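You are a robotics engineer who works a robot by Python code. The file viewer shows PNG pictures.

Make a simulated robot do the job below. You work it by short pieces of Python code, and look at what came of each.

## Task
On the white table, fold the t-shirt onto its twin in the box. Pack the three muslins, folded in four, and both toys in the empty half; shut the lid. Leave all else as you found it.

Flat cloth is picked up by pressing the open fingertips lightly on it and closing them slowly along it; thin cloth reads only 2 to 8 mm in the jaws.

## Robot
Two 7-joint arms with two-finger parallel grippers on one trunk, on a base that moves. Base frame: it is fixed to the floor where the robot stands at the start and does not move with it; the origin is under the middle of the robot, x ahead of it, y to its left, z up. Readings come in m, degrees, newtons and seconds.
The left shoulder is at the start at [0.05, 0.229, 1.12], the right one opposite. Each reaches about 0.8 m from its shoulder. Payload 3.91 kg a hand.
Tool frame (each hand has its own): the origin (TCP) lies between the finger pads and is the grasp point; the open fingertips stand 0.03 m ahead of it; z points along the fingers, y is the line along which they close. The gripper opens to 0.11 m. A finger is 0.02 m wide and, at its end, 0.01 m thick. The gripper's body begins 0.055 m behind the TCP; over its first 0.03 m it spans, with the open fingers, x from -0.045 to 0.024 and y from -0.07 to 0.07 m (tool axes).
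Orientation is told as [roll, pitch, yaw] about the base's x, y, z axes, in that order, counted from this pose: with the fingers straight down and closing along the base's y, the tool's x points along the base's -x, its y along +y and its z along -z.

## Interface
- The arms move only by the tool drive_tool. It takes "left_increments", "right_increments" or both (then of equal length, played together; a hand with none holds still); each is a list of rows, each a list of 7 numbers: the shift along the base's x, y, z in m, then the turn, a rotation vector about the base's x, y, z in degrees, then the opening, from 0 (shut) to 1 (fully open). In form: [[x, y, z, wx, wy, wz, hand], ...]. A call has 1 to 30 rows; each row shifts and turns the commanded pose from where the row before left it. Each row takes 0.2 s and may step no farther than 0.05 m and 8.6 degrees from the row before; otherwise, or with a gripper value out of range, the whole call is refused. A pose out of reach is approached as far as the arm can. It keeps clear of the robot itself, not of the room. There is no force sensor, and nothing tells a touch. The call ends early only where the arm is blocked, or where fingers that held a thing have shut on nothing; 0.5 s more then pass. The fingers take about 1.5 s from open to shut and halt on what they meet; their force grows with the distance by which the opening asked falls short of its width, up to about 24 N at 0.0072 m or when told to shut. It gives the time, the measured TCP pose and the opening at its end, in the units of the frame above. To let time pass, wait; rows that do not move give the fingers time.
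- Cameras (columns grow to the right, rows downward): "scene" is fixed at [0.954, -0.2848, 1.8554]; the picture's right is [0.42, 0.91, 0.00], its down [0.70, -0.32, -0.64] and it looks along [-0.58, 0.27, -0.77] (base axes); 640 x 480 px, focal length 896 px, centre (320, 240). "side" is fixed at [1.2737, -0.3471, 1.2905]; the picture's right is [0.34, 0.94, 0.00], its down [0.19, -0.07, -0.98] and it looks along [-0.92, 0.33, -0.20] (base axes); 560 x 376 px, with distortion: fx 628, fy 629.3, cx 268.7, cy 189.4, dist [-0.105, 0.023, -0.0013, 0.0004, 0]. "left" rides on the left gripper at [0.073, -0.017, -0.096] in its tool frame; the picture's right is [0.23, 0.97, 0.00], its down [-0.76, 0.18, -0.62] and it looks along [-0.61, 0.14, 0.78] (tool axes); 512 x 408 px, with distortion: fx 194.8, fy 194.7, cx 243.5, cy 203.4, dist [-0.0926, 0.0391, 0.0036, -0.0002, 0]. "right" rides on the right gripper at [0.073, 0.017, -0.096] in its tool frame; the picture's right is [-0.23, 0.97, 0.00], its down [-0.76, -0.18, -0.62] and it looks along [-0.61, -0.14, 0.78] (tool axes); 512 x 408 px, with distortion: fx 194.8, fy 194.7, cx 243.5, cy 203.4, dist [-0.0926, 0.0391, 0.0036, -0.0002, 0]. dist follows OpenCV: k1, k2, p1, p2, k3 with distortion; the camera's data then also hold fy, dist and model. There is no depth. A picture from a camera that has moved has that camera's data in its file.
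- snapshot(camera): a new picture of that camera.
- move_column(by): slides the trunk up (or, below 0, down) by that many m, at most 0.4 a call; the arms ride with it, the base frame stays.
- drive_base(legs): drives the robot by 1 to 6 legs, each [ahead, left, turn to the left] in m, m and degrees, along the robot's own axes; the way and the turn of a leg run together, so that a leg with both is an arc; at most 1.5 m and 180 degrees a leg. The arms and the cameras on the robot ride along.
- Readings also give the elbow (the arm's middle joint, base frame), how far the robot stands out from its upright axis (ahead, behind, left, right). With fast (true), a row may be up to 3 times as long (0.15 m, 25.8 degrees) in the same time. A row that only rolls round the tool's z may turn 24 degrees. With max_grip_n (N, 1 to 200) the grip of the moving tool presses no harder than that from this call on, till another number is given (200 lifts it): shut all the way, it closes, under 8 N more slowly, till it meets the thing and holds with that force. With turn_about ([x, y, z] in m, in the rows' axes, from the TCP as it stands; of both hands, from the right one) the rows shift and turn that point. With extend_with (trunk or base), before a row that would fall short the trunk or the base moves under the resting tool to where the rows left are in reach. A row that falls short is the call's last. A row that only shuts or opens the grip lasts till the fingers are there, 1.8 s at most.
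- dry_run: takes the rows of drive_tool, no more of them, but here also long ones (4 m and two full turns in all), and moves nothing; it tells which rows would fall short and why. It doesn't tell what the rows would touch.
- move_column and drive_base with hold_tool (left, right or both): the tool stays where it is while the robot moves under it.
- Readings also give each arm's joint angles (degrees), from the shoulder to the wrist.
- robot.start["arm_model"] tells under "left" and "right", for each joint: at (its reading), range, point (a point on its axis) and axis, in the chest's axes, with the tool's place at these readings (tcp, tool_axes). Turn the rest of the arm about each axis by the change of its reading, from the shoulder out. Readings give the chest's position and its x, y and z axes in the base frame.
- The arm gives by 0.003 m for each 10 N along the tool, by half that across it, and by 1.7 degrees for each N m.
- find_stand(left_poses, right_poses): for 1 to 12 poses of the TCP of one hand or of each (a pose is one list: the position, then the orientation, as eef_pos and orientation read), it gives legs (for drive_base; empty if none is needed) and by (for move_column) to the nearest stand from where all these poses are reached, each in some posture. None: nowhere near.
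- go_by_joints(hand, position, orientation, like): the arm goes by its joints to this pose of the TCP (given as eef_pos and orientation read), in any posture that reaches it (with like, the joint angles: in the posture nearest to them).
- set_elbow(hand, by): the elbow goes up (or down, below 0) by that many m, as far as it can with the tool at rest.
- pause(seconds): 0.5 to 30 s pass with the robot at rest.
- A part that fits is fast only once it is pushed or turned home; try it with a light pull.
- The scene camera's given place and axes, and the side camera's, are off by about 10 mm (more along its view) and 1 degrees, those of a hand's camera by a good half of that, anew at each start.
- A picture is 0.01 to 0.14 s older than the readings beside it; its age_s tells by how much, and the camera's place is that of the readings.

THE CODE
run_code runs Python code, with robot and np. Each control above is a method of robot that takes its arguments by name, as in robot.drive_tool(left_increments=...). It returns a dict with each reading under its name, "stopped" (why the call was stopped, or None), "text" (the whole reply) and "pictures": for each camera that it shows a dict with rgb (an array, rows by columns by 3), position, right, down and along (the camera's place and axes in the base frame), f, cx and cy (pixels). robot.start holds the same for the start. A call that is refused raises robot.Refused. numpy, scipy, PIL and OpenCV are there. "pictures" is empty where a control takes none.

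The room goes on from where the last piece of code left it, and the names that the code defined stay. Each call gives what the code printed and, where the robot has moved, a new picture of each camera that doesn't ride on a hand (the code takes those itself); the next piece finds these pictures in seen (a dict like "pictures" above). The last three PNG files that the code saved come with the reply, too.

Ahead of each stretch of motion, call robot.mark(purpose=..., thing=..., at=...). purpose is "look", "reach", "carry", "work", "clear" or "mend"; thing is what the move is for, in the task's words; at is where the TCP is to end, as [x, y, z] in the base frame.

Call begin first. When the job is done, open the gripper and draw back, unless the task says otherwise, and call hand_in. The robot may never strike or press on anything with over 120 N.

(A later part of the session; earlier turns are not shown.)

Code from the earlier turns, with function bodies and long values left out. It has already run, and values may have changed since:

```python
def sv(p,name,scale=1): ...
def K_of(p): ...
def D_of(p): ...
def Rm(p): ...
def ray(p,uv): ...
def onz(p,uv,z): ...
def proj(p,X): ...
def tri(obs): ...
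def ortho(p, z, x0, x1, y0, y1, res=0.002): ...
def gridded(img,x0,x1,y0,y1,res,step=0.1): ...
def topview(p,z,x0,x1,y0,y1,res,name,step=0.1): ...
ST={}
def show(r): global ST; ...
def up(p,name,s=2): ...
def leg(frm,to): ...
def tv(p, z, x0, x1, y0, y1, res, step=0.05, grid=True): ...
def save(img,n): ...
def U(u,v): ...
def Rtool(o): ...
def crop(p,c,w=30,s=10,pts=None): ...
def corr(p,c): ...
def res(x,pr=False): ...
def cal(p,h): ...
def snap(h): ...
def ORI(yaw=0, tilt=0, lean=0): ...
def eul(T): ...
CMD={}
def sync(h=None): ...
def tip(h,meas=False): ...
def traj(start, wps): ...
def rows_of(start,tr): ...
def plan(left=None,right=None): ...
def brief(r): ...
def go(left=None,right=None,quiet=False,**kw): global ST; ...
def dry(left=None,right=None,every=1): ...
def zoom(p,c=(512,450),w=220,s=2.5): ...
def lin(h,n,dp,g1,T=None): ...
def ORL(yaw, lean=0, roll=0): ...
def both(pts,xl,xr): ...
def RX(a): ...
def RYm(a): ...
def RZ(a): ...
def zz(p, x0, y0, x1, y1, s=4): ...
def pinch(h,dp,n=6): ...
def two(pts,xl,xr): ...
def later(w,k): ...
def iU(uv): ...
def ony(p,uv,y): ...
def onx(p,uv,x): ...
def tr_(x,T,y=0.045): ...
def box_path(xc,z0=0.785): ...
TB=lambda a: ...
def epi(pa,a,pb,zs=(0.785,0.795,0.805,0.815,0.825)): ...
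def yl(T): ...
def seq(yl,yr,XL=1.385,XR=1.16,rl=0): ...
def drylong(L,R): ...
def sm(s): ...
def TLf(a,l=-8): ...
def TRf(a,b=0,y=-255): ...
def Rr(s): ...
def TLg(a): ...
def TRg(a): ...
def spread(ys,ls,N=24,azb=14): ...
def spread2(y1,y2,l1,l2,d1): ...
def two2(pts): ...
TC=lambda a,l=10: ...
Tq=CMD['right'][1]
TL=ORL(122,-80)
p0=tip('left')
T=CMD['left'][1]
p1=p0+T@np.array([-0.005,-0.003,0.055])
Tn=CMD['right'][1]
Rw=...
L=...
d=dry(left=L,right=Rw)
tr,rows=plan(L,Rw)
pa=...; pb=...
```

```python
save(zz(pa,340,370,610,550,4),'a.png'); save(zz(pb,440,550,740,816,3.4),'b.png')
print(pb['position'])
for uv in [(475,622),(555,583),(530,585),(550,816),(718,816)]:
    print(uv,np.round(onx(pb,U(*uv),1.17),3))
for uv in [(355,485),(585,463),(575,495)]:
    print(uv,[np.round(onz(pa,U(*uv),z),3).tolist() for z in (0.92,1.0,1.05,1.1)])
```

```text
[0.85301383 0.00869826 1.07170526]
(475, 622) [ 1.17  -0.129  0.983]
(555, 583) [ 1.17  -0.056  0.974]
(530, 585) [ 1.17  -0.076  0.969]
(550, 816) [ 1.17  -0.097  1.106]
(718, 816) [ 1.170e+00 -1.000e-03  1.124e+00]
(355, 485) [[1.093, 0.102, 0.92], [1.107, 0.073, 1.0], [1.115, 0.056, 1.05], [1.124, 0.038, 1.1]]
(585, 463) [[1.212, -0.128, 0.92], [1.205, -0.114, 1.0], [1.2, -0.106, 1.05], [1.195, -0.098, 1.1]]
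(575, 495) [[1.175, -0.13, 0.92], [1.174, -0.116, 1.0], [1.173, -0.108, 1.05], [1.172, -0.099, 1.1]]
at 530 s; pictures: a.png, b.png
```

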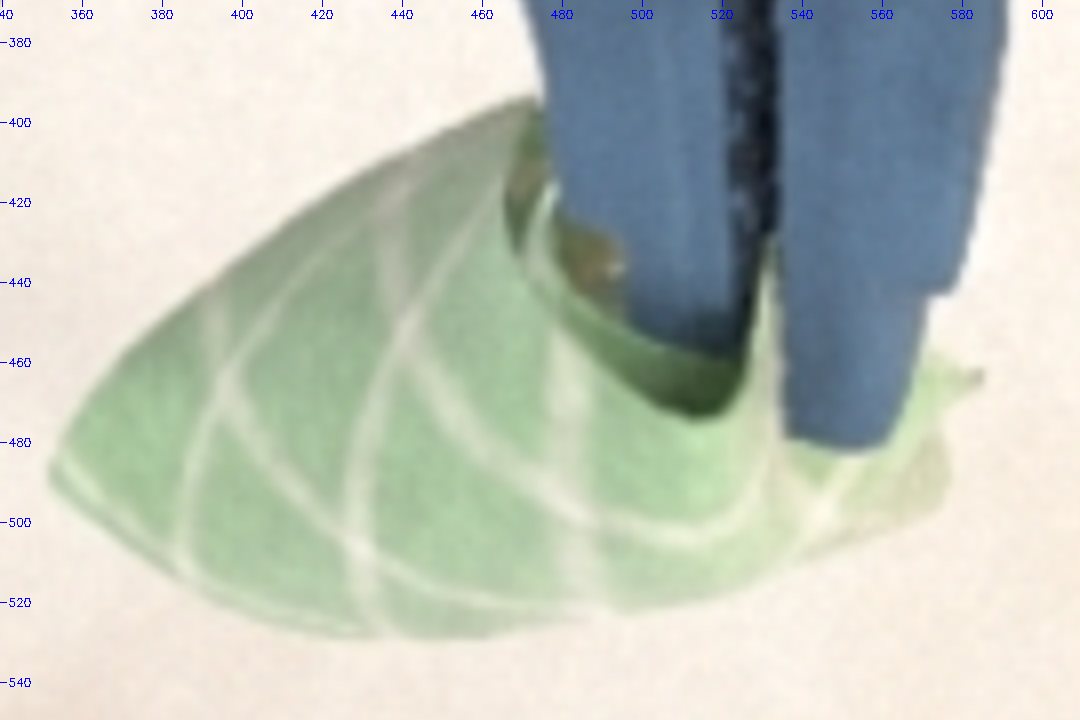

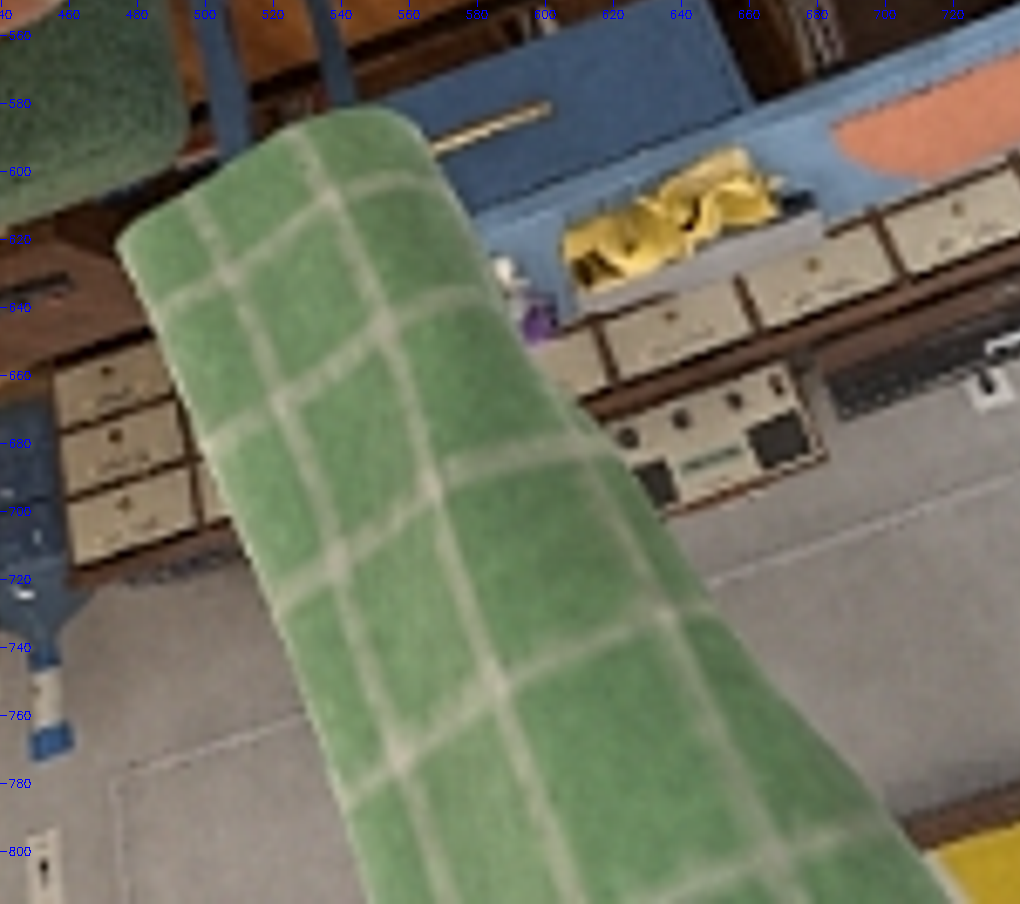

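```python
for a in [(577,492),(586,463),(572,460)]:
    print(a,tri([(pa,U(*a)),(pb,U(475,621))]))
for a,b in [((365,630),None)]: pass
print('right tips seen by left', [np.round(iU(proj(pa,tip('right',True)+s*0.017*Rtool(ST['right_orientation'])[:,1])[0]),0) for s in (1,-1)])
save(zz(pa,520,430,620,530,9),'a.png'); save(zz(pa,320,610,420,700,8),'b.png')
```

```text
(577, 492) (array([ 1.17544128, -0.12521884,  0.98003561]), [2.7, 3.2])
(586, 463) (array([ 1.20366054, -0.13065664,  0.97211565]), [5.7, 6.5])
(572, 460) (array([ 1.19863087, -0.12175648,  0.97405415]), [8.8, 10.2])
right tips seen by left [array([[394., 677.]]), array([[365., 652.]])]
at 530 s; pictures: a.png, b.png
```

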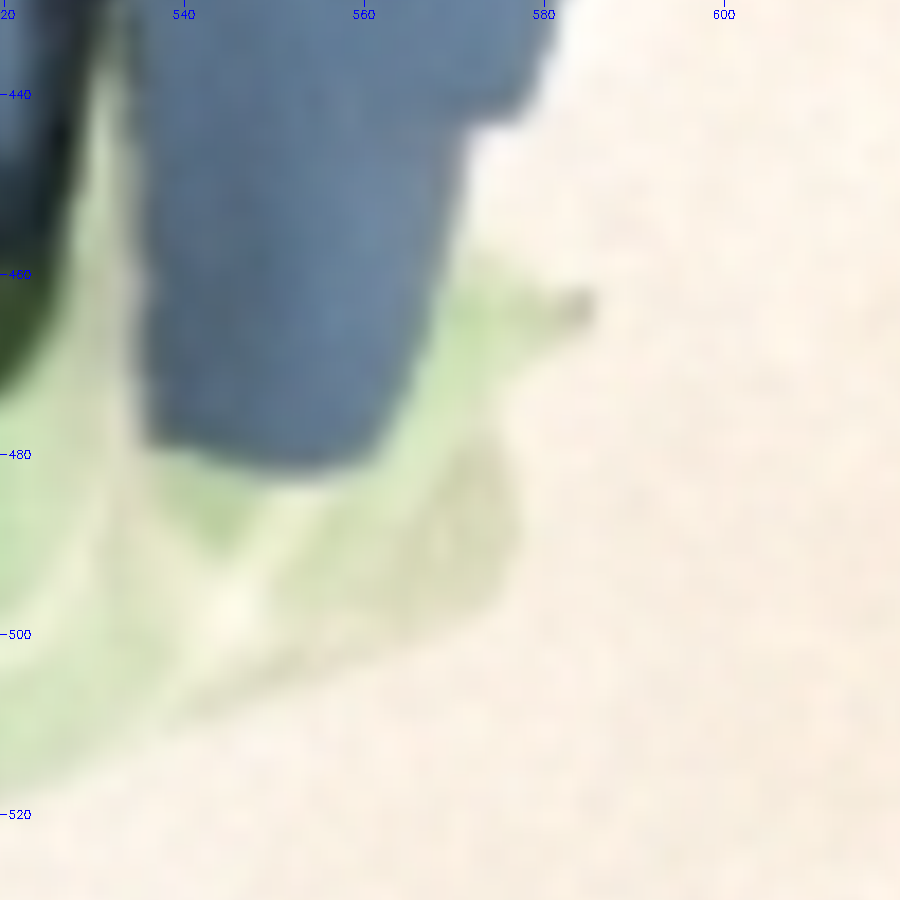

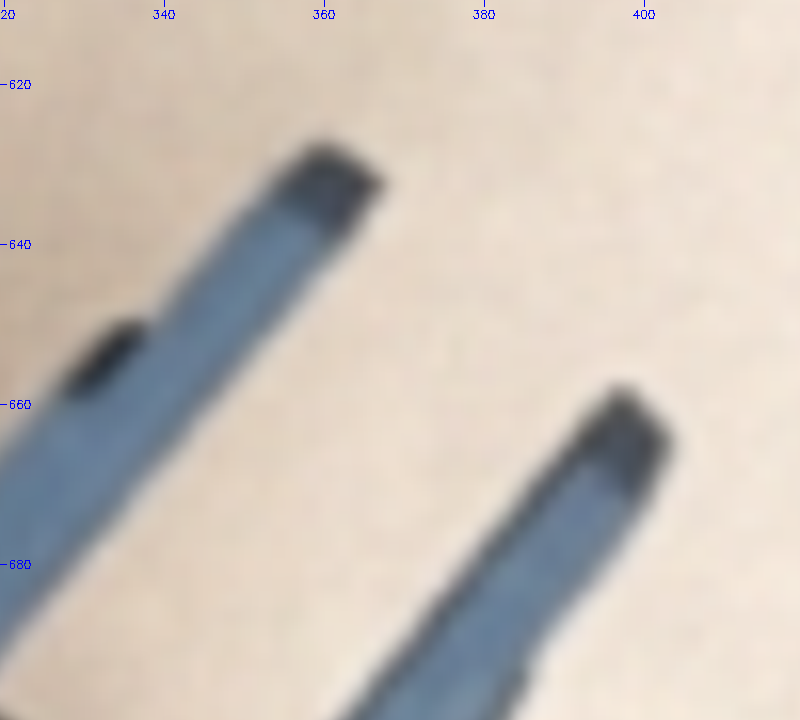

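```python
Tq=CMD['left'][1]
L=[(7,[1.19,-0.04,1.21],RZ(-42)@Tq,0),(14,[1.20,-0.02,1.21],RZ(-84)@Tq,0)]
Rw=[(14,[1.05,-0.02,0.985],ORL(-92,-86),0.05)]
d=dry(left=L,right=Rw)
LL=[(p,T) for _,p,T,_ in L]+[([1.25,0.02,1.17],ORI(8,38)),([1.33,0.08,1.07],ORI(5,45)),([1.385,0.12,0.97],ORI(0,45)),([1.385,0.06,0.87],ORI(0,45)),([1.385,-0.01,0.795],ORI(0,45))]
RR=[([1.0,-0.02,0.985],ORL(-98,-86)),([1.14,-0.02,0.985],ORL(-92,-86)),([1.12,0.02,0.985],ORL(-92,-65)),([1.12,0.08,0.985],ORL(-90,-40)),([1.135,0.12,0.97],TRg(0)),([1.135,0.06,0.87],TRg(10)),([1.135,-0.01,0.795],TRg(15))]
r=drylong(LL,RR)
if 'every row' in d['text']:
    robot.mark(purpose='reach',thing='green muslin',at=[1.02,-0.02,0.987])
    go(left=L,right=Rw); robot.pause(seconds=0.5)
    pa=snap('left'); pb=snap('right')
    up(pa,'l.png'); up(pb,'r.png')
```

```text
rows 14 every 1 left hand would fall short: row 14 (row 14: joint 3, 6 at its end (1 is at the shoulder); short by 0.001 m and 4.0 degrees; the last pose is in reach with the trunk moved by 0.05 m; with extend_with the robot looks for a place from which the rows are in reach)
left hand would fall short: row 2, 6, 7 (row 2: joint 6 at its end (1 is at the shoulder); short by 0.002 m and 6.0 degrees; another posture of the arm reaches the last pose; with extend_with the robot looks for a place from which the rows are in reach)
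at 530 s; pictures: scene, side
```

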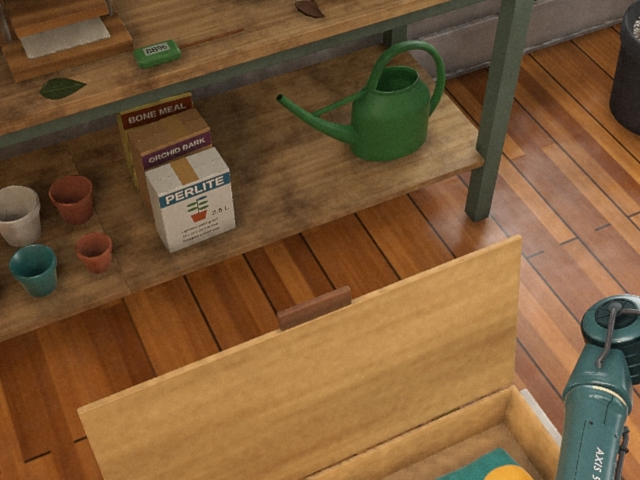

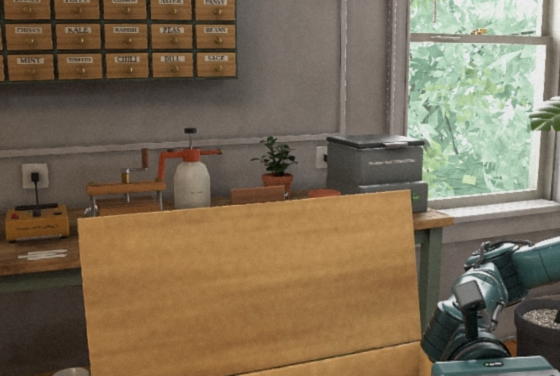

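```python
import io,contextlib
def q(fn,*a,**k):
    with contextlib.redirect_stdout(io.StringIO()): return fn(*a,**k)['text']
for ang,z,yy in [(-70,1.20,-0.02),(-76,1.19,-0.02),(-76,1.19,0.0),(-80,1.18,0.0)]:
    L=[(7,[1.19,-0.04,(1.21+z)/2],RZ(ang/2)@Tq,0),(14,[1.20,yy,z],RZ(ang)@Tq,0)]
    print(ang,z,yy,q(dry,left=L)[:120])
L=[(7,[1.19,-0.04,1.205],RZ(-35)@Tq,0),(14,[1.20,-0.02,1.20],RZ(-70)@Tq,0)]
for yaw,tl,ln in [(0,45,0),(0,35,0),(15,45,0),(20,50,0),(25,45,0),(0,45,15),(0,55,20),(10,55,15)]:
    T=ORI(yaw,tl,ln)
    LL=[(p,T_) for _,p,T_,_ in L]+[([1.25,0.02,1.17],ORI(25,35,0)),([1.33,0.08,1.07],T),([1.385,0.12,0.97],T),([1.385,0.06,0.87],T),([1.385,-0.01,0.795],T)]
    print(yaw,tl,ln,q(drylong,LL,RR)[:150])
```

```text
-70 1.2 -0.02 every row is in reach
-76 1.19 -0.02 every row is in reach
-76 1.19 0.0 every row is in reach
-80 1.18 0.0 every row is in reach
0 45 0 left hand would fall short: row 6, 7 (row 6: joint 3, 7 at its end (1 is at the shoulder); short by 0.068 m and 0.0 degrees; another posture of the ar
0 35 0 every row is in reach
15 45 0 every row is in reach
20 50 0 every row is in reach
25 45 0 every row is in reach
0 45 15 left hand would fall short: row 6, 7 (row 6: joint 3, 7 at its end (1 is at the shoulder); short by 0.021 m and 0.0 degrees; another posture of the ar
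0 55 20 left hand would fall short: row 6, 7 (row 6: joint 3, 7 at its end (1 is at the shoulder); short by 0.039 m and 0.0 degrees; another posture of the ar
10 55 15 left hand would fall short: row 6, 7 (row 6: joint 3, 7 at its end (1 is at the shoulder); short by 0.028 m and 0.0 degrees; another posture of the ar
at 530 s; pictures: scene, side
```

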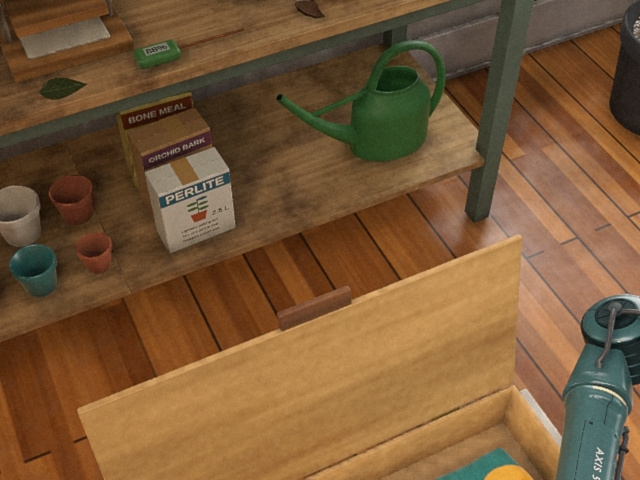

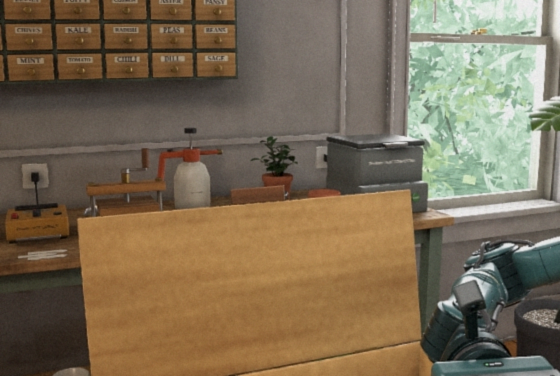

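```python
L=[(7,[1.19,-0.03,1.20],RZ(-38)@Tq,0),(13,[1.20,0.0,1.19],RZ(-76)@Tq,0)]
Rw=[(13,[1.05,-0.028,0.975],ORL(-84,-82),0.05)]
d=dry(left=L,right=Rw)
if 'every row' in d['text']:
    robot.mark(purpose='reach',thing='green muslin',at=[1.02,-0.031,0.979])
    go(left=L,right=Rw); robot.pause(seconds=0.5)
    pa=snap('left'); pb=snap('right')
    save(zz(pa,340,370,640,620,3.4),'a.png'); save(zz(pb,400,420,760,816,2.6),'b.png')
```

```text
rows 13 every 1 every row is in reach
t=533.2 stopped=None
 left tip [ 1.1981 -0.0013  1.1914] (cmd [1.2  0.   1.19]) ori [-11.4, 27.5, -71.2] grip 0.0024 elbow [1.411, 0.1578, 1.2668] q [122.1, 28.7, -96.7, 60.6, -37.3, 115.2, -111.5]
 right tip [ 1.0488 -0.027   0.9762] (cmd [ 1.05  -0.028  0.975]) ori [-1.0, 82.0, -175.1] grip 0.0508 elbow [0.65, 0.1868, 0.967] q [51.4, 36.4, -53.3, 89.8, -46.7, 57.5, -73.1]
at 534 s; pictures: scene, side, a.png, b.png
```

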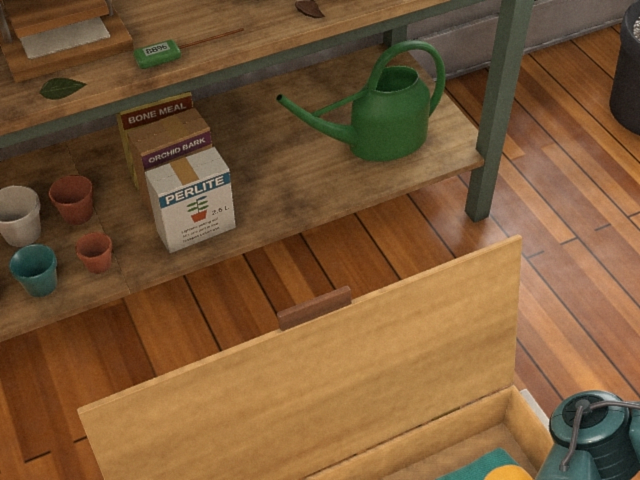

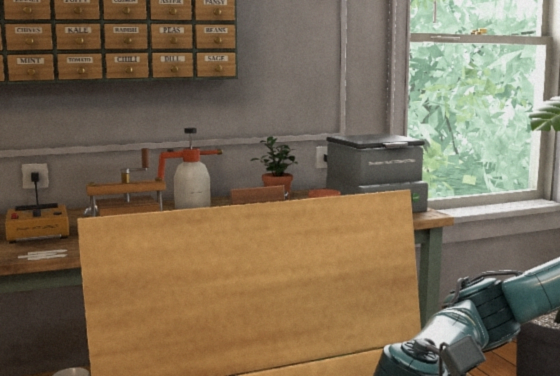

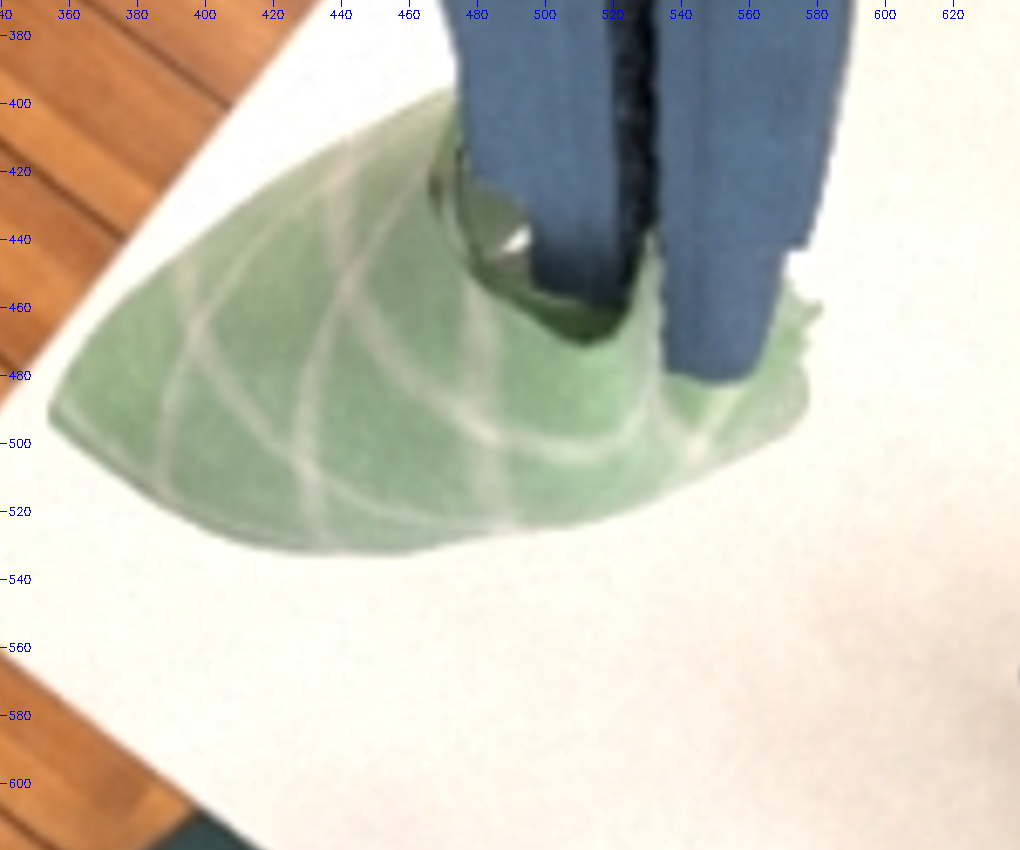

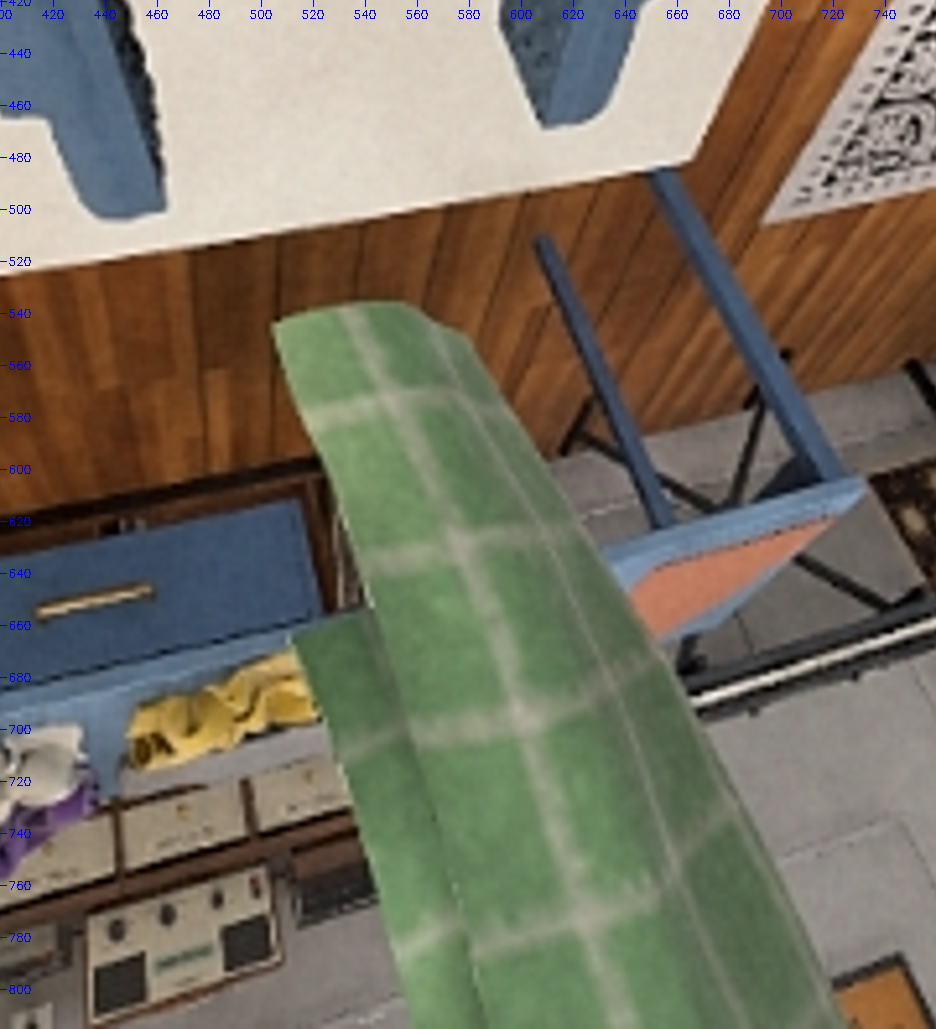

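```python
t0=tip('right',True); Tm=Rtool(ST['right_orientation'])
for nm,a,b in [('D',(578,490),(505,543)),('D?',(577,480),(505,543)),('C',(581,460),(512,665))]:
    P,e=tri([(pa,U(*a)),(pb,U(*b))]); print(nm,P.round(4),e,(Tm.T@(P-t0)).round(4))
# previous right picture, carried into the present cloth frame
Tprev=Rtool([-4.4,86.1,157.7])
Mt=Tm.T@np.array([pb['right'],pb['down'],pb['along']]).T
Ax=RZ(-76)@Tprev@Mt
pp=dict(pb); pp['position']=np.array([1.20,0,1.19])+RZ(-76)@(np.array([0.85301383,0.00869826,1.07170526])-np.array([1.18,-0.06,1.21]))
pp['right'],pp['down'],pp['along']=Ax[:,0],Ax[:,1],Ax[:,2]
for nm,a,b in [('D',(475,621),(505,543)),('hem1',(486,641),(519,581)),('x11',(507,630),(548,573)),('x12',(537,607),(577,572)),('x21',(522,668),(577,628)),('hem2',(499,681),(537,637))]:
    P,e=tri([(pp,U(*a)),(pb,U(*b))]); print(nm,P.round(4),e,(Tm.T@(P-t0)).round(4))
```

```text
D [ 1.1391 -0.0254  0.9602] [4.4, 7.8] [-0.0033  0.0077  0.0914]
D? [ 1.1446 -0.0289  0.9577] [2.3, 4.0] [-0.0051  0.0117  0.0968]
C [ 1.1599 -0.0377  1.016 ] [1.6, 2.9] [0.0547 0.022  0.1028]
D [ 1.1293 -0.0334  0.9608] [3.0, 5.0] [-0.0042  0.0146  0.0809]
hem1 [ 1.1362 -0.0298  0.9797] [3.1, 5.1] [0.0156 0.0118 0.0853]
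x11 [ 1.155  -0.0117  0.9755] [0.3, 0.4] [ 0.0142 -0.0043  0.1063]
x12 [1.1825 0.012  0.9689] [0.8, 0.9] [ 0.0118 -0.0251  0.1368]
x21 [ 1.1614 -0.0031  1.006 ] [0.2, 0.3] [ 0.0454 -0.0123  0.1093]
hem2 [ 1.1404 -0.0276  1.0091] [1.7, 2.8] [0.0453 0.0099 0.0856]
at 534 s; pictures: none, as the robot has not moved
```

```python
pb1=pb
TR=ORL(-66,-82); f=TR[:,2]
Cg=np.array([1.131,-0.029,0.973])
Rw=[(6,Cg-0.028*f,TR,0.036)]
d=dry(right=Rw+[(10,Cg+0.023*f,TR,0.03)])
if 'every row' in d['text']:
    go(right=Rw)
    pa=snap('left'); pb=snap('right')
    save(zz(pb,440,420,700,700,3.6),'b.png'); save(zz(pa,520,400,700,600,4.5),'a.png')
```

```text
rows 10 every 1 every row is in reach
t=535.7 stopped=None
 left tip [ 1.198  -0.0012  1.1915] (cmd [1.2  0.   1.19]) ori [-11.4, 27.5, -71.1] grip 0.0024 elbow [1.4111, 0.1592, 1.2668] q [122.1, 28.7, -96.7, 60.6, -37.3, 115.1, -111.4]
 right tip [ 1.1046 -0.0387  0.9778] (cmd [ 1.1057 -0.0403  0.9769]) ori [0.4, 82.0, -155.3] grip 0.0356 elbow [0.7471, 0.126, 0.9869] q [61.8, 16.9, -56.9, 61.9, -44.4, 80.3, -82.1]
at 536 s; pictures: scene, side, b.png, a.png
```

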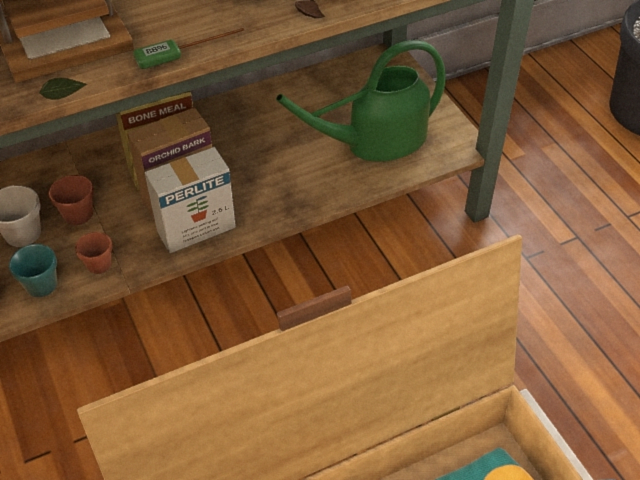

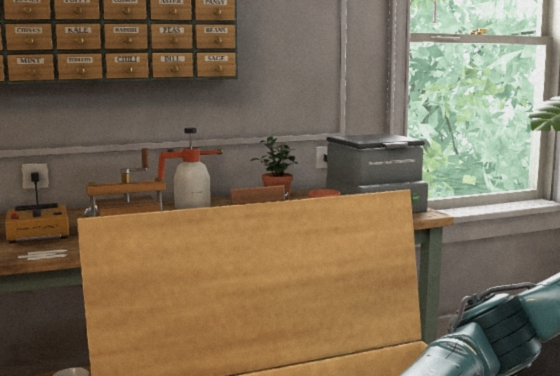

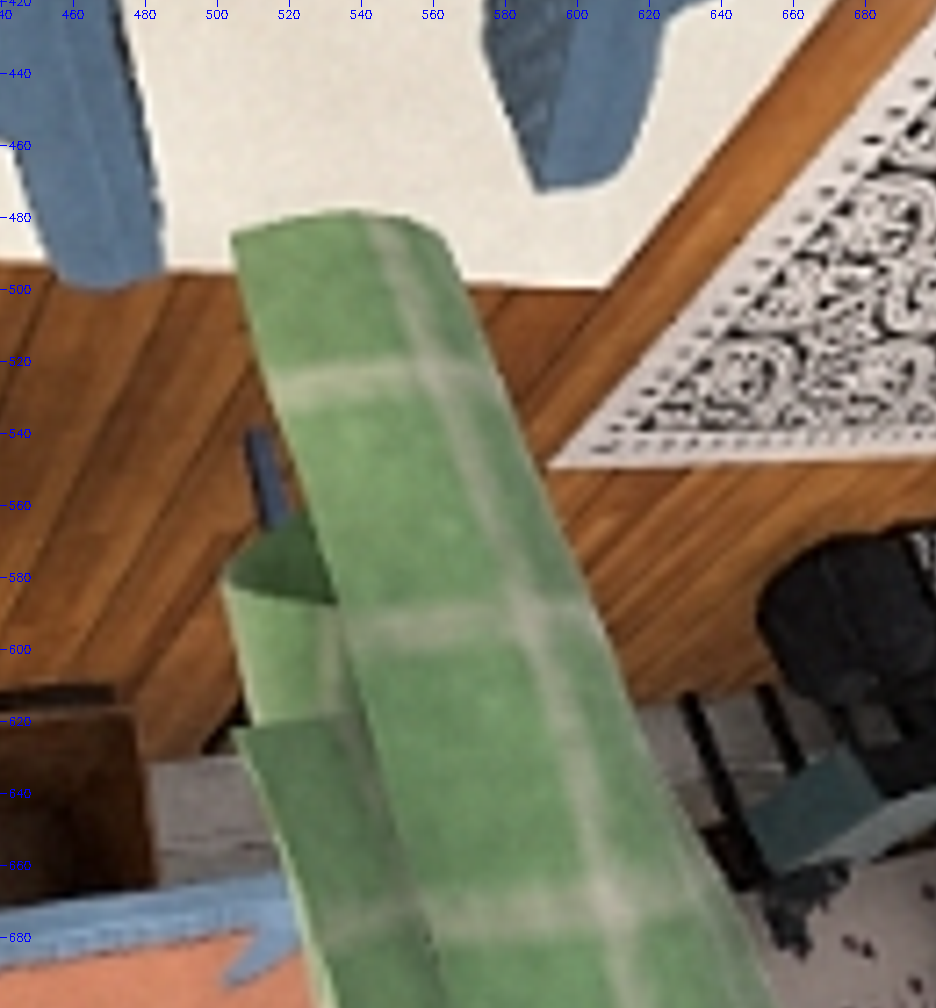

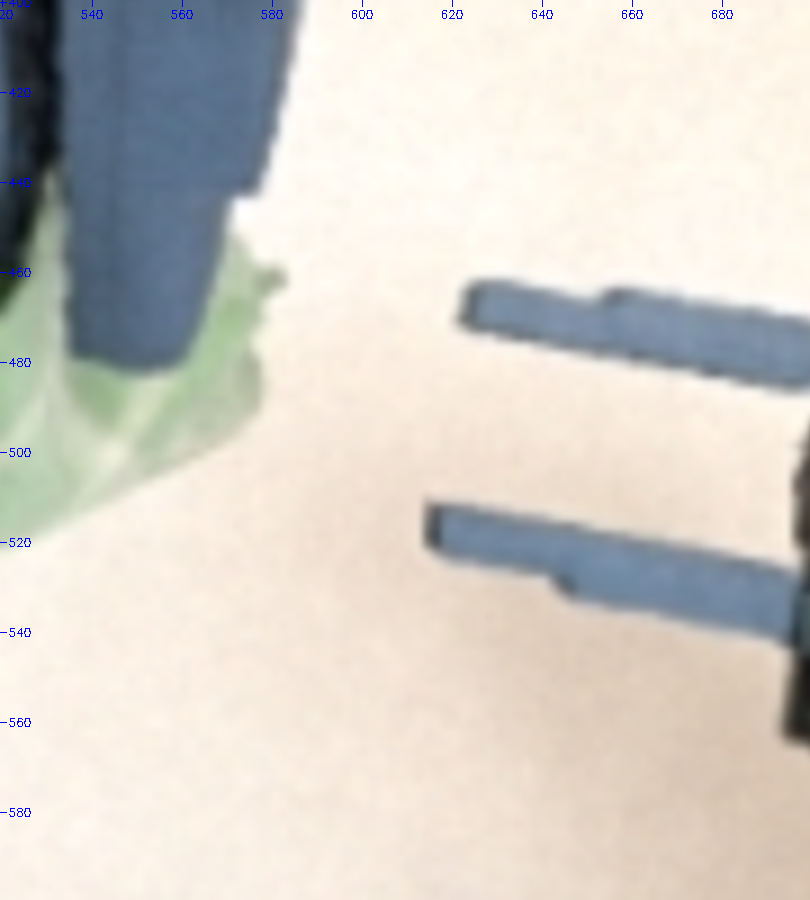

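```python
t0=tip('right',True); Tm=Rtool(ST['right_orientation'])
for nm,a,b in [('D',(505,543),(504,485)),('hem1',(519,581),(517,529)),('x11',(548,573),(559,523)),('x21',(577,628),(586,592)),('C',(512,665),(504,622))]:
    P,e=tri([(pb1,U(*a)),(pb,U(*b))]); print(nm,P.round(4),e,(Tm.T@(P-t0)).round(4))
```

```text
D [ 1.1473 -0.0328  0.9575] [0.6, 0.7] [-0.0144  0.0122  0.0438]
hem1 [ 1.1509 -0.0292  0.9792] [0.4, 0.4] [0.0078 0.0105 0.0455]
x11 [ 1.139  -0.0149  0.9832] [0.7, 0.8] [ 0.0111 -0.0074  0.04  ]
x21 [ 1.1482 -0.0062  1.0104] [0.8, 0.9] [ 0.0397 -0.0116  0.0481]
C [ 1.1554 -0.0409  1.0173] [0.2, 0.2] [0.0454 0.023  0.0395]
at 536 s; pictures: none, as the robot has not moved
```

```python
Tq2=CMD['left'][1]; gL=np.array([1.20,0,1.19]); Dw=np.array([1.147,-0.032,0.9575])
for ang,g,yaw in [(-20,[1.20,0.05,1.16],-45),(-25,[1.20,0.05,1.15],-45),(-25,[1.22,0.03,1.15],-48),(-30,[1.20,0.03,1.14],-48),(-30,[1.17,0.03,1.14],-48),(-20,[1.18,0.03,1.16],-42),(-35,[1.20,0.0,1.13],-52)]:
    g=np.array(g); Dn=g+RZ(ang)@(Dw-gL)
    TR=ORL(yaw,-80); f=TR[:,2]; Cg=Dn+[0,0,0.012]
    L=[(8,g,RZ(ang)@Tq2,0)]; Rw=[(8,Cg-0.035*f,TR,0.036),(12,Cg+0.023*f,TR,0.03)]
    print(ang,g,yaw,Dn.round(3),q(dry,left=L,right=Rw)[:170])
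```

```text
-20 [1.2  0.05 1.16] -45 [1.139 0.038 0.928] every row is in reach
-25 [1.2  0.05 1.15] -45 [1.138 0.043 0.918] every row is in reach
-25 [1.22 0.03 1.15] -48 [1.158 0.023 0.918] every row is in reach
-30 [1.2  0.03 1.14] -48 [1.138 0.029 0.908] every row is in reach
-30 [1.17 0.03 1.14] -48 [1.108 0.029 0.908] every row is in reach
-20 [1.18 0.03 1.16] -42 [1.119 0.018 0.928] every row is in reach
-35 [1.2  0.   1.13] -52 [1.138 0.004 0.898] every row is in reach
at 536 s; pictures: scene, side
```

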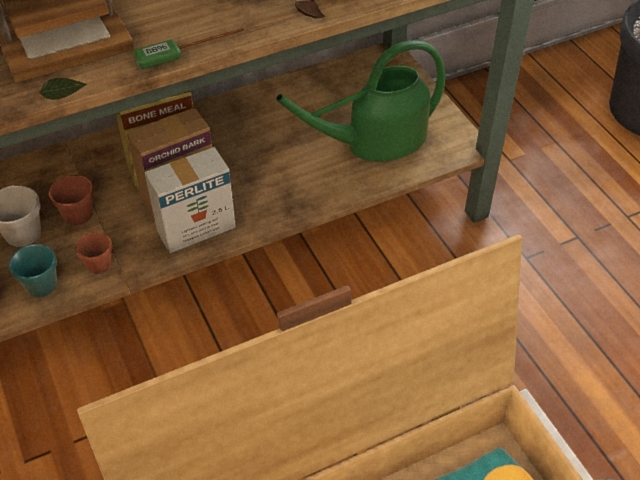

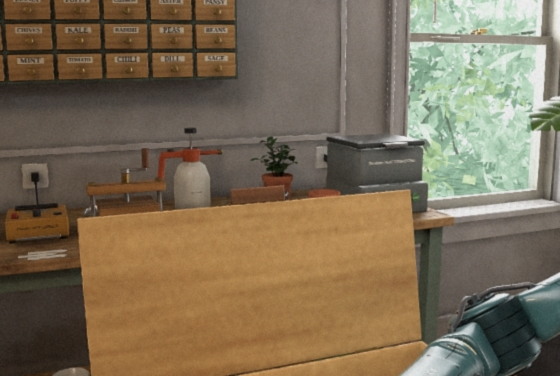

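```python
for ang,g,yaw in [(-36,[1.17,0.03,1.14],-40),(-32,[1.17,0.03,1.14],-42),(-30,[1.17,0.03,1.14],-48)]:
    g=np.array(g); Dn=g+RZ(ang)@(Dw-gL)
    TR=ORL(yaw,-80); f=TR[:,2]; Cg=Dn+[0,0,0.012]
    L=[(8,g,RZ(ang)@Tq2,0)]; Rw=[(8,Cg-0.033*f,TR,0.034)]
    t=q(dry,left=L,right=Rw+[(12,Cg+0.023*f,TR,0.03)]); print(ang,yaw,t[:150])
    if 'every row' in t: break
if 'every row' in t:
    pb2=pb
    robot.mark(purpose='reach',thing='green muslin',at=(Cg-0.01*f).round(3).tolist())
    go(left=L,right=Rw); robot.pause(seconds=0.5)
    pa=snap('left'); pb=snap('right')
    save(zz(pb,440,420,700,700,3.6),'b.png'); save(zz(pa,500,350,700,560,4.5),'a.png')
```

```text
-36 -40 every row is in reach
t=538.1 stopped=None
 left tip [1.1682 0.0292 1.1409] (cmd [1.17 0.03 1.14]) ori [-11.0, 27.3, -107.0] grip 0.0024 elbow [1.3678, 0.1511, 1.287] q [125.4, 20.1, -110.8, 67.0, -33.0, 115.1, -144.9]
 right tip [1.0854 0.0109 0.9263] (cmd [1.0874 0.0104 0.9252]) ori [-0.1, 80.1, -130.0] grip 0.0328 elbow [0.8111, 0.1113, 0.9989] q [65.4, 5.1, -63.2, 39.6, -45.9, 108.8, -98.3]
at 539 s; pictures: scene, side, b.png, a.png
```

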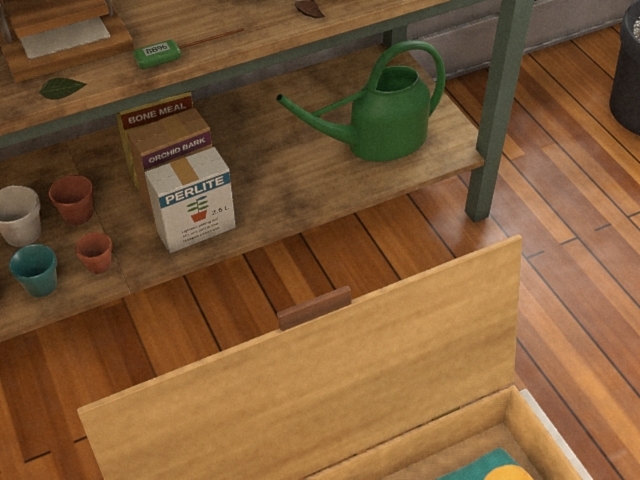

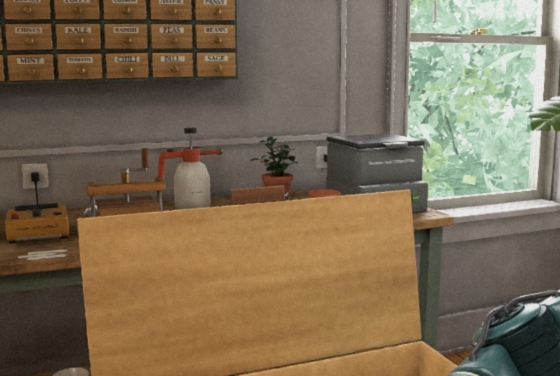

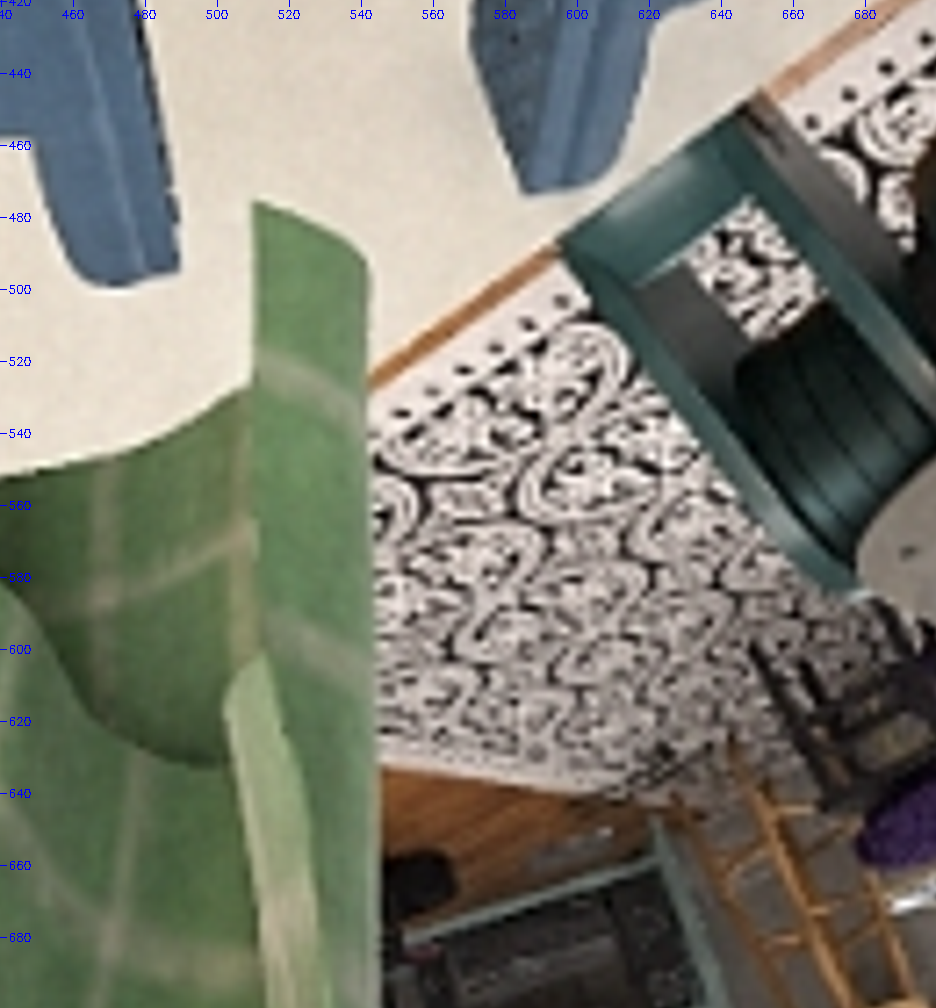

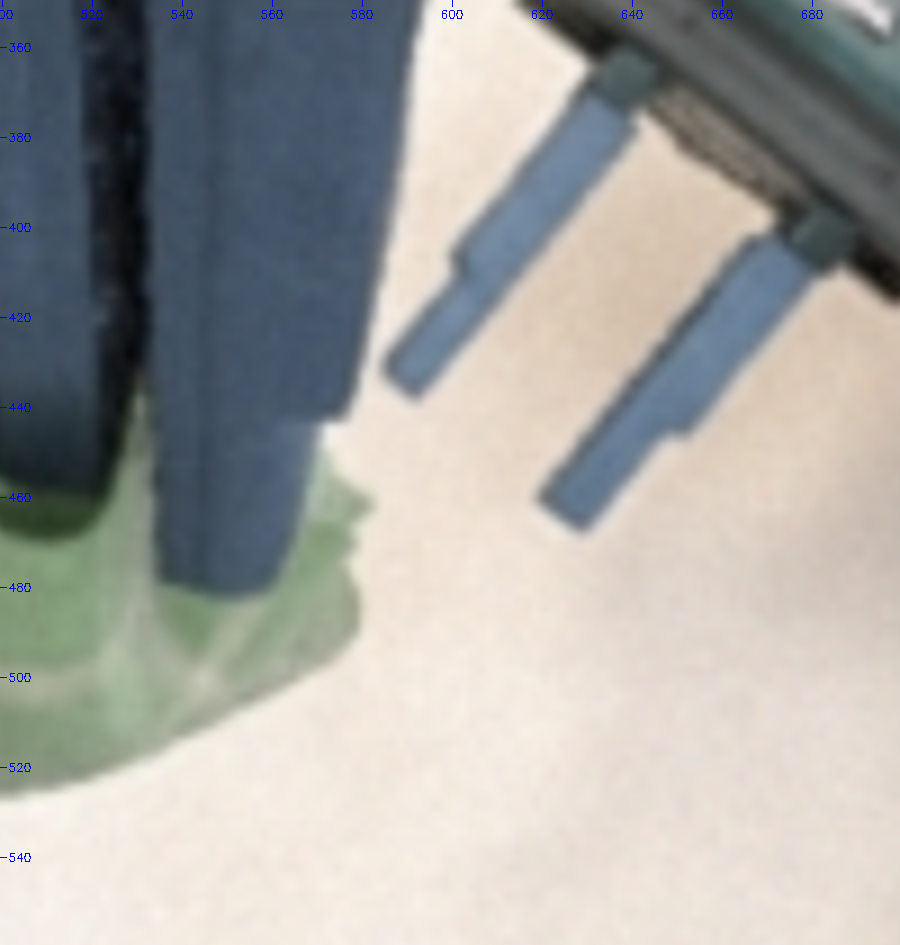

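```python
t0=tip('right',True); Tm=Rtool(ST['right_orientation'])
pp=dict(pb2); Q=RZ(-36)
pp['position']=np.array([1.17,0.03,1.14])+Q@(np.array(pb2['position'])-gL)
for k in ('right','down','along'): pp[k]=Q@np.array(pb2[k])
res={}
for nm,a,b in [('D',(504,485),(510,476)),('hem1',(517,529),(510,520)),('x11',(559,523),(542,536)),('C',(504,622),(502,616))]:
    P,e=tri([(pp,U(*a)),(pb,U(*b))]); res[nm]=Tm.T@(P-t0); print(nm,P.round(4),e,res[nm].round(4))
for uv in [(510,476),(510,520),(542,492)]:
    o,dd=ray(pb,U(*uv)); ot=Tm.T@(o-t0); dt=Tm.T@dd
    print(uv,[ (ot+dt*(z-ot[2])/dt[2]).round(4).tolist() for z in (0.03,0.04,0.05)])
for nm,uv in [('f1',(488,495)),('f2',(586,473))]:
    o,dd=ray(pb,U(*uv)); ot=Tm.T@(o-t0); dt=Tm.T@dd; print(nm,(ot+dt*(0-ot[2])/dt[2]).round(4))
```

```text
D [1.1148 0.0338 0.904 ] [0.5, 0.6] [-0.0157  0.0079  0.0398]
hem1 [1.1208 0.0341 0.9253] [0.0, 0.0] [0.0059 0.0123 0.0401]
x11 [1.1199 0.0534 0.929 ] [0.7, 0.7] [ 0.012  -0.0008  0.0535]
C [1.1223 0.0207 0.9654] [3.0, 3.5] [0.0439 0.0221 0.024 ]
(510, 476) [[-0.0098, 0.0087, 0.03], [-0.0153, 0.0081, 0.04], [-0.0207, 0.0074, 0.05]]
(510, 520) [[0.0101, 0.0127, 0.03], [0.006, 0.0123, 0.04], [0.0018, 0.012, 0.05]]
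(542, 492) [[0.0009, -0.0031, 0.03], [-0.0039, -0.0045, 0.04], [-0.0086, -0.0059, 0.05]]
f1 [0.012  0.0192 0.    ]
f2 [ 0.0116 -0.0158  0.    ]
at 539 s; pictures: none, as the robot has not moved
```

```python
p0=tip('right'); T=CMD['right'][1]
p1=p0+T@np.array([-0.004,0.0045,0.059])
Rw=[(2,p0+T@np.array([-0.004,0.0045,0.026]),None,0.03),(5,p1,None,0.028),(8,p1+T[:,2]*0.001,None,0),(9,p1+T[:,2]*0.0015,None,0)]
d=dry(right=Rw)
if 'every row' in d['text']:
    go(right=Rw)
    pa=snap('left'); pb=snap('right')
    save(zz(pb,420,380,700,700,3.2),'b.png'); save(zz(pa,500,350,700,560,4.5),'a.png')
    print(np.linalg.norm(tip('left')-tip('right')))
```

```text
rows 9 every 1 every row is in reach
t=551.1 stopped=None
 left tip [1.1683 0.0292 1.141 ] (cmd [1.17 0.03 1.14]) ori [-11.0, 27.3, -107.0] grip 0.0024 elbow [1.3681, 0.1521, 1.2867] q [125.4, 20.1, -110.7, 67.0, -33.0, 115.1, -144.9]
 right tip [1.127  0.0531 0.9122] (cmd [1.1287 0.0526 0.9108]) ori [-0.5, 80.0, -130.4] grip 0.0020 elbow [0.805, 0.1239, 0.9721] q [59.9, 6.3, -64.0, 53.3, -47.1, 98.9, -93.4]
0.23399425660162101
at 551 s; pictures: scene, side, b.png, a.png
```

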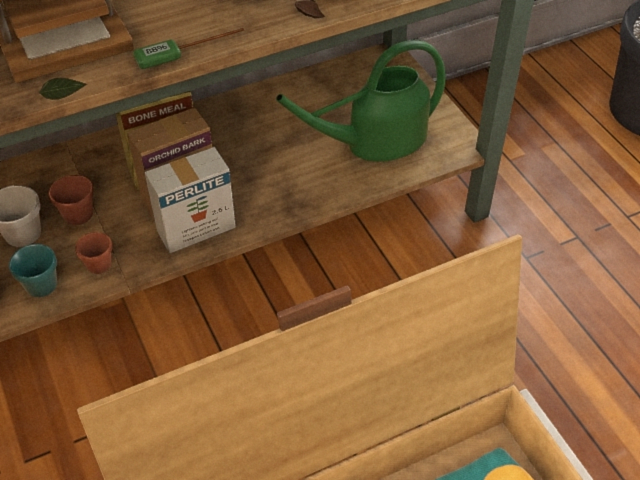

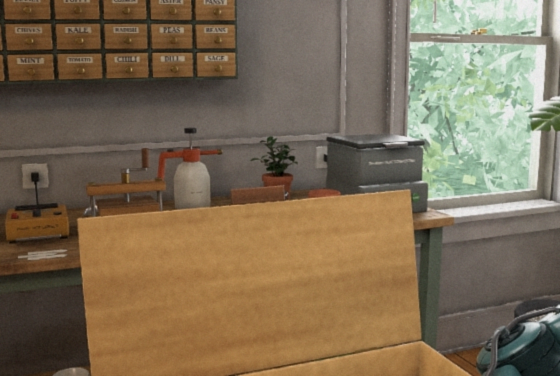

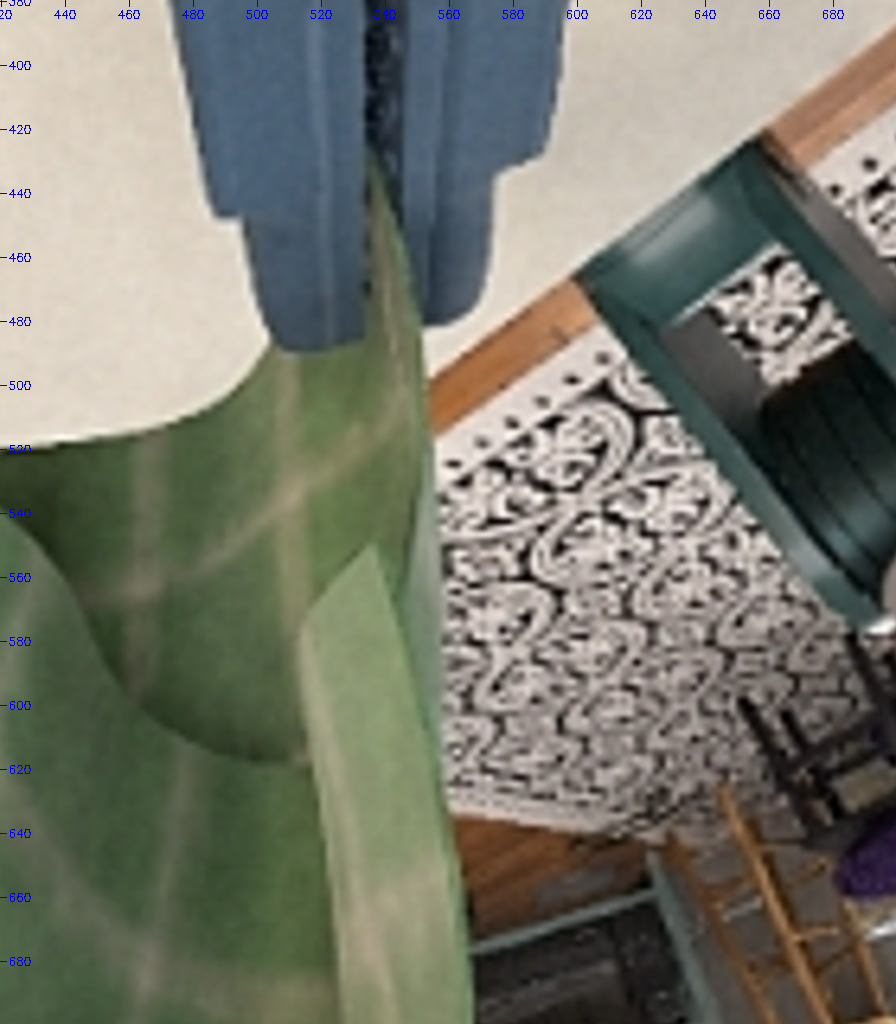

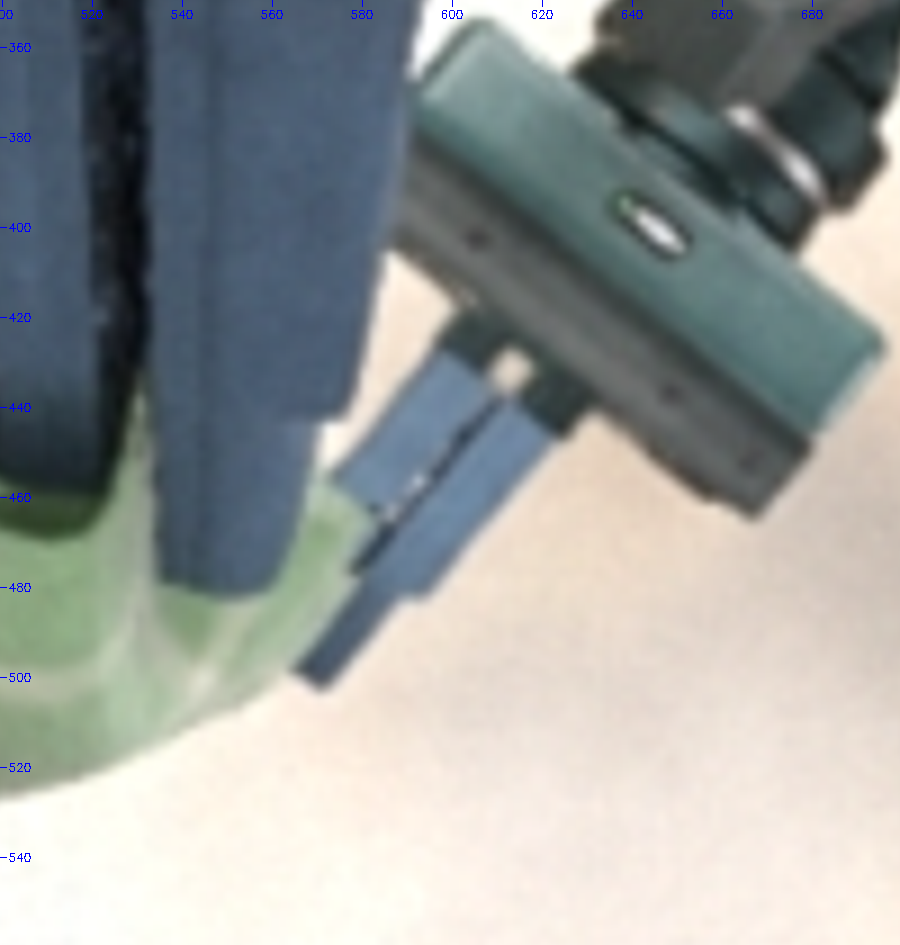

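```python
Rw=[(7,[1.095,0.02,1.0],ORL(-62,-66),0),(14,[1.065,-0.025,1.12],RX(-8)@ORL(-85,-36),0),(22,[1.05,-0.05,1.205],RX(-22)@ORL(-100,-5),0)]
L=[(7,[1.255,0.012,1.12],ORL(28,-32),0),(12,[1.27,-0.01,1.08],ORL(60,-46),0),(15,[1.268,-0.022,1.055],ORL(78,-56),0.022),(22,[1.28,-0.035,0.99],ORL(105,-76),0.032)]
d=dry(left=L,right=Rw)
tr,rows=plan(L,Rw)
print([round(float(np.linalg.norm((a[0]+0.03*a[1][:,2])-(b[0]+0.03*b[1][:,2]))),3) for a,b in zip(tr['left'],tr['right'])])
ok=True
for k,v in rows.items():
    a=np.array(v); m=np.linalg.norm(a[:,3:6],axis=1).max(); print(k,np.linalg.norm(a[:,:3],axis=1).max(),m); ok&=m<=8.6
if 'every row' in d['text'] and ok:
    robot.mark(purpose='mend',thing='green muslin',at=[1.047,-0.039,1.233])
    go(left=L,right=Rw); robot.pause(seconds=0.8)
    pa=snap('left'); pb=snap('right')
    up(pa,'l.png'); up(pb,'r.png')
```

```text
rows 22 every 1 every row is in reach
[0.23, 0.224, 0.216, 0.21, 0.206, 0.203, 0.2, 0.196, 0.193, 0.192, 0.194, 0.198, 0.204, 0.211, 0.22, 0.233, 0.248, 0.264, 0.281, 0.296, 0.308, 0.315]
left_increments 0.01716216978941845 7.062299587186627
right_increments 0.021492320962171973 5.971831274702536
t=556.1 stopped=None
 left tip [ 1.2784 -0.0364  0.9909] (cmd [ 1.28  -0.035  0.99 ]) ori [0.0, 75.8, 15.1] grip 0.0308 elbow [1.5711, 0.2938, 1.133] q [101.7, 73.5, -118.1, 96.1, -3.1, 51.3, -100.8]
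 right tip [ 1.0477 -0.0494  1.2061] (cmd [ 1.05  -0.05   1.205]) ori [21.9, 8.3, 172.4] grip 0.0020 elbow [0.775, 0.1369, 1.2841] q [121.5, 12.2, -79.4, 75.6, -82.8, 99.8, -14.5]
at 557 s; pictures: scene, side, l.png, r.png
```

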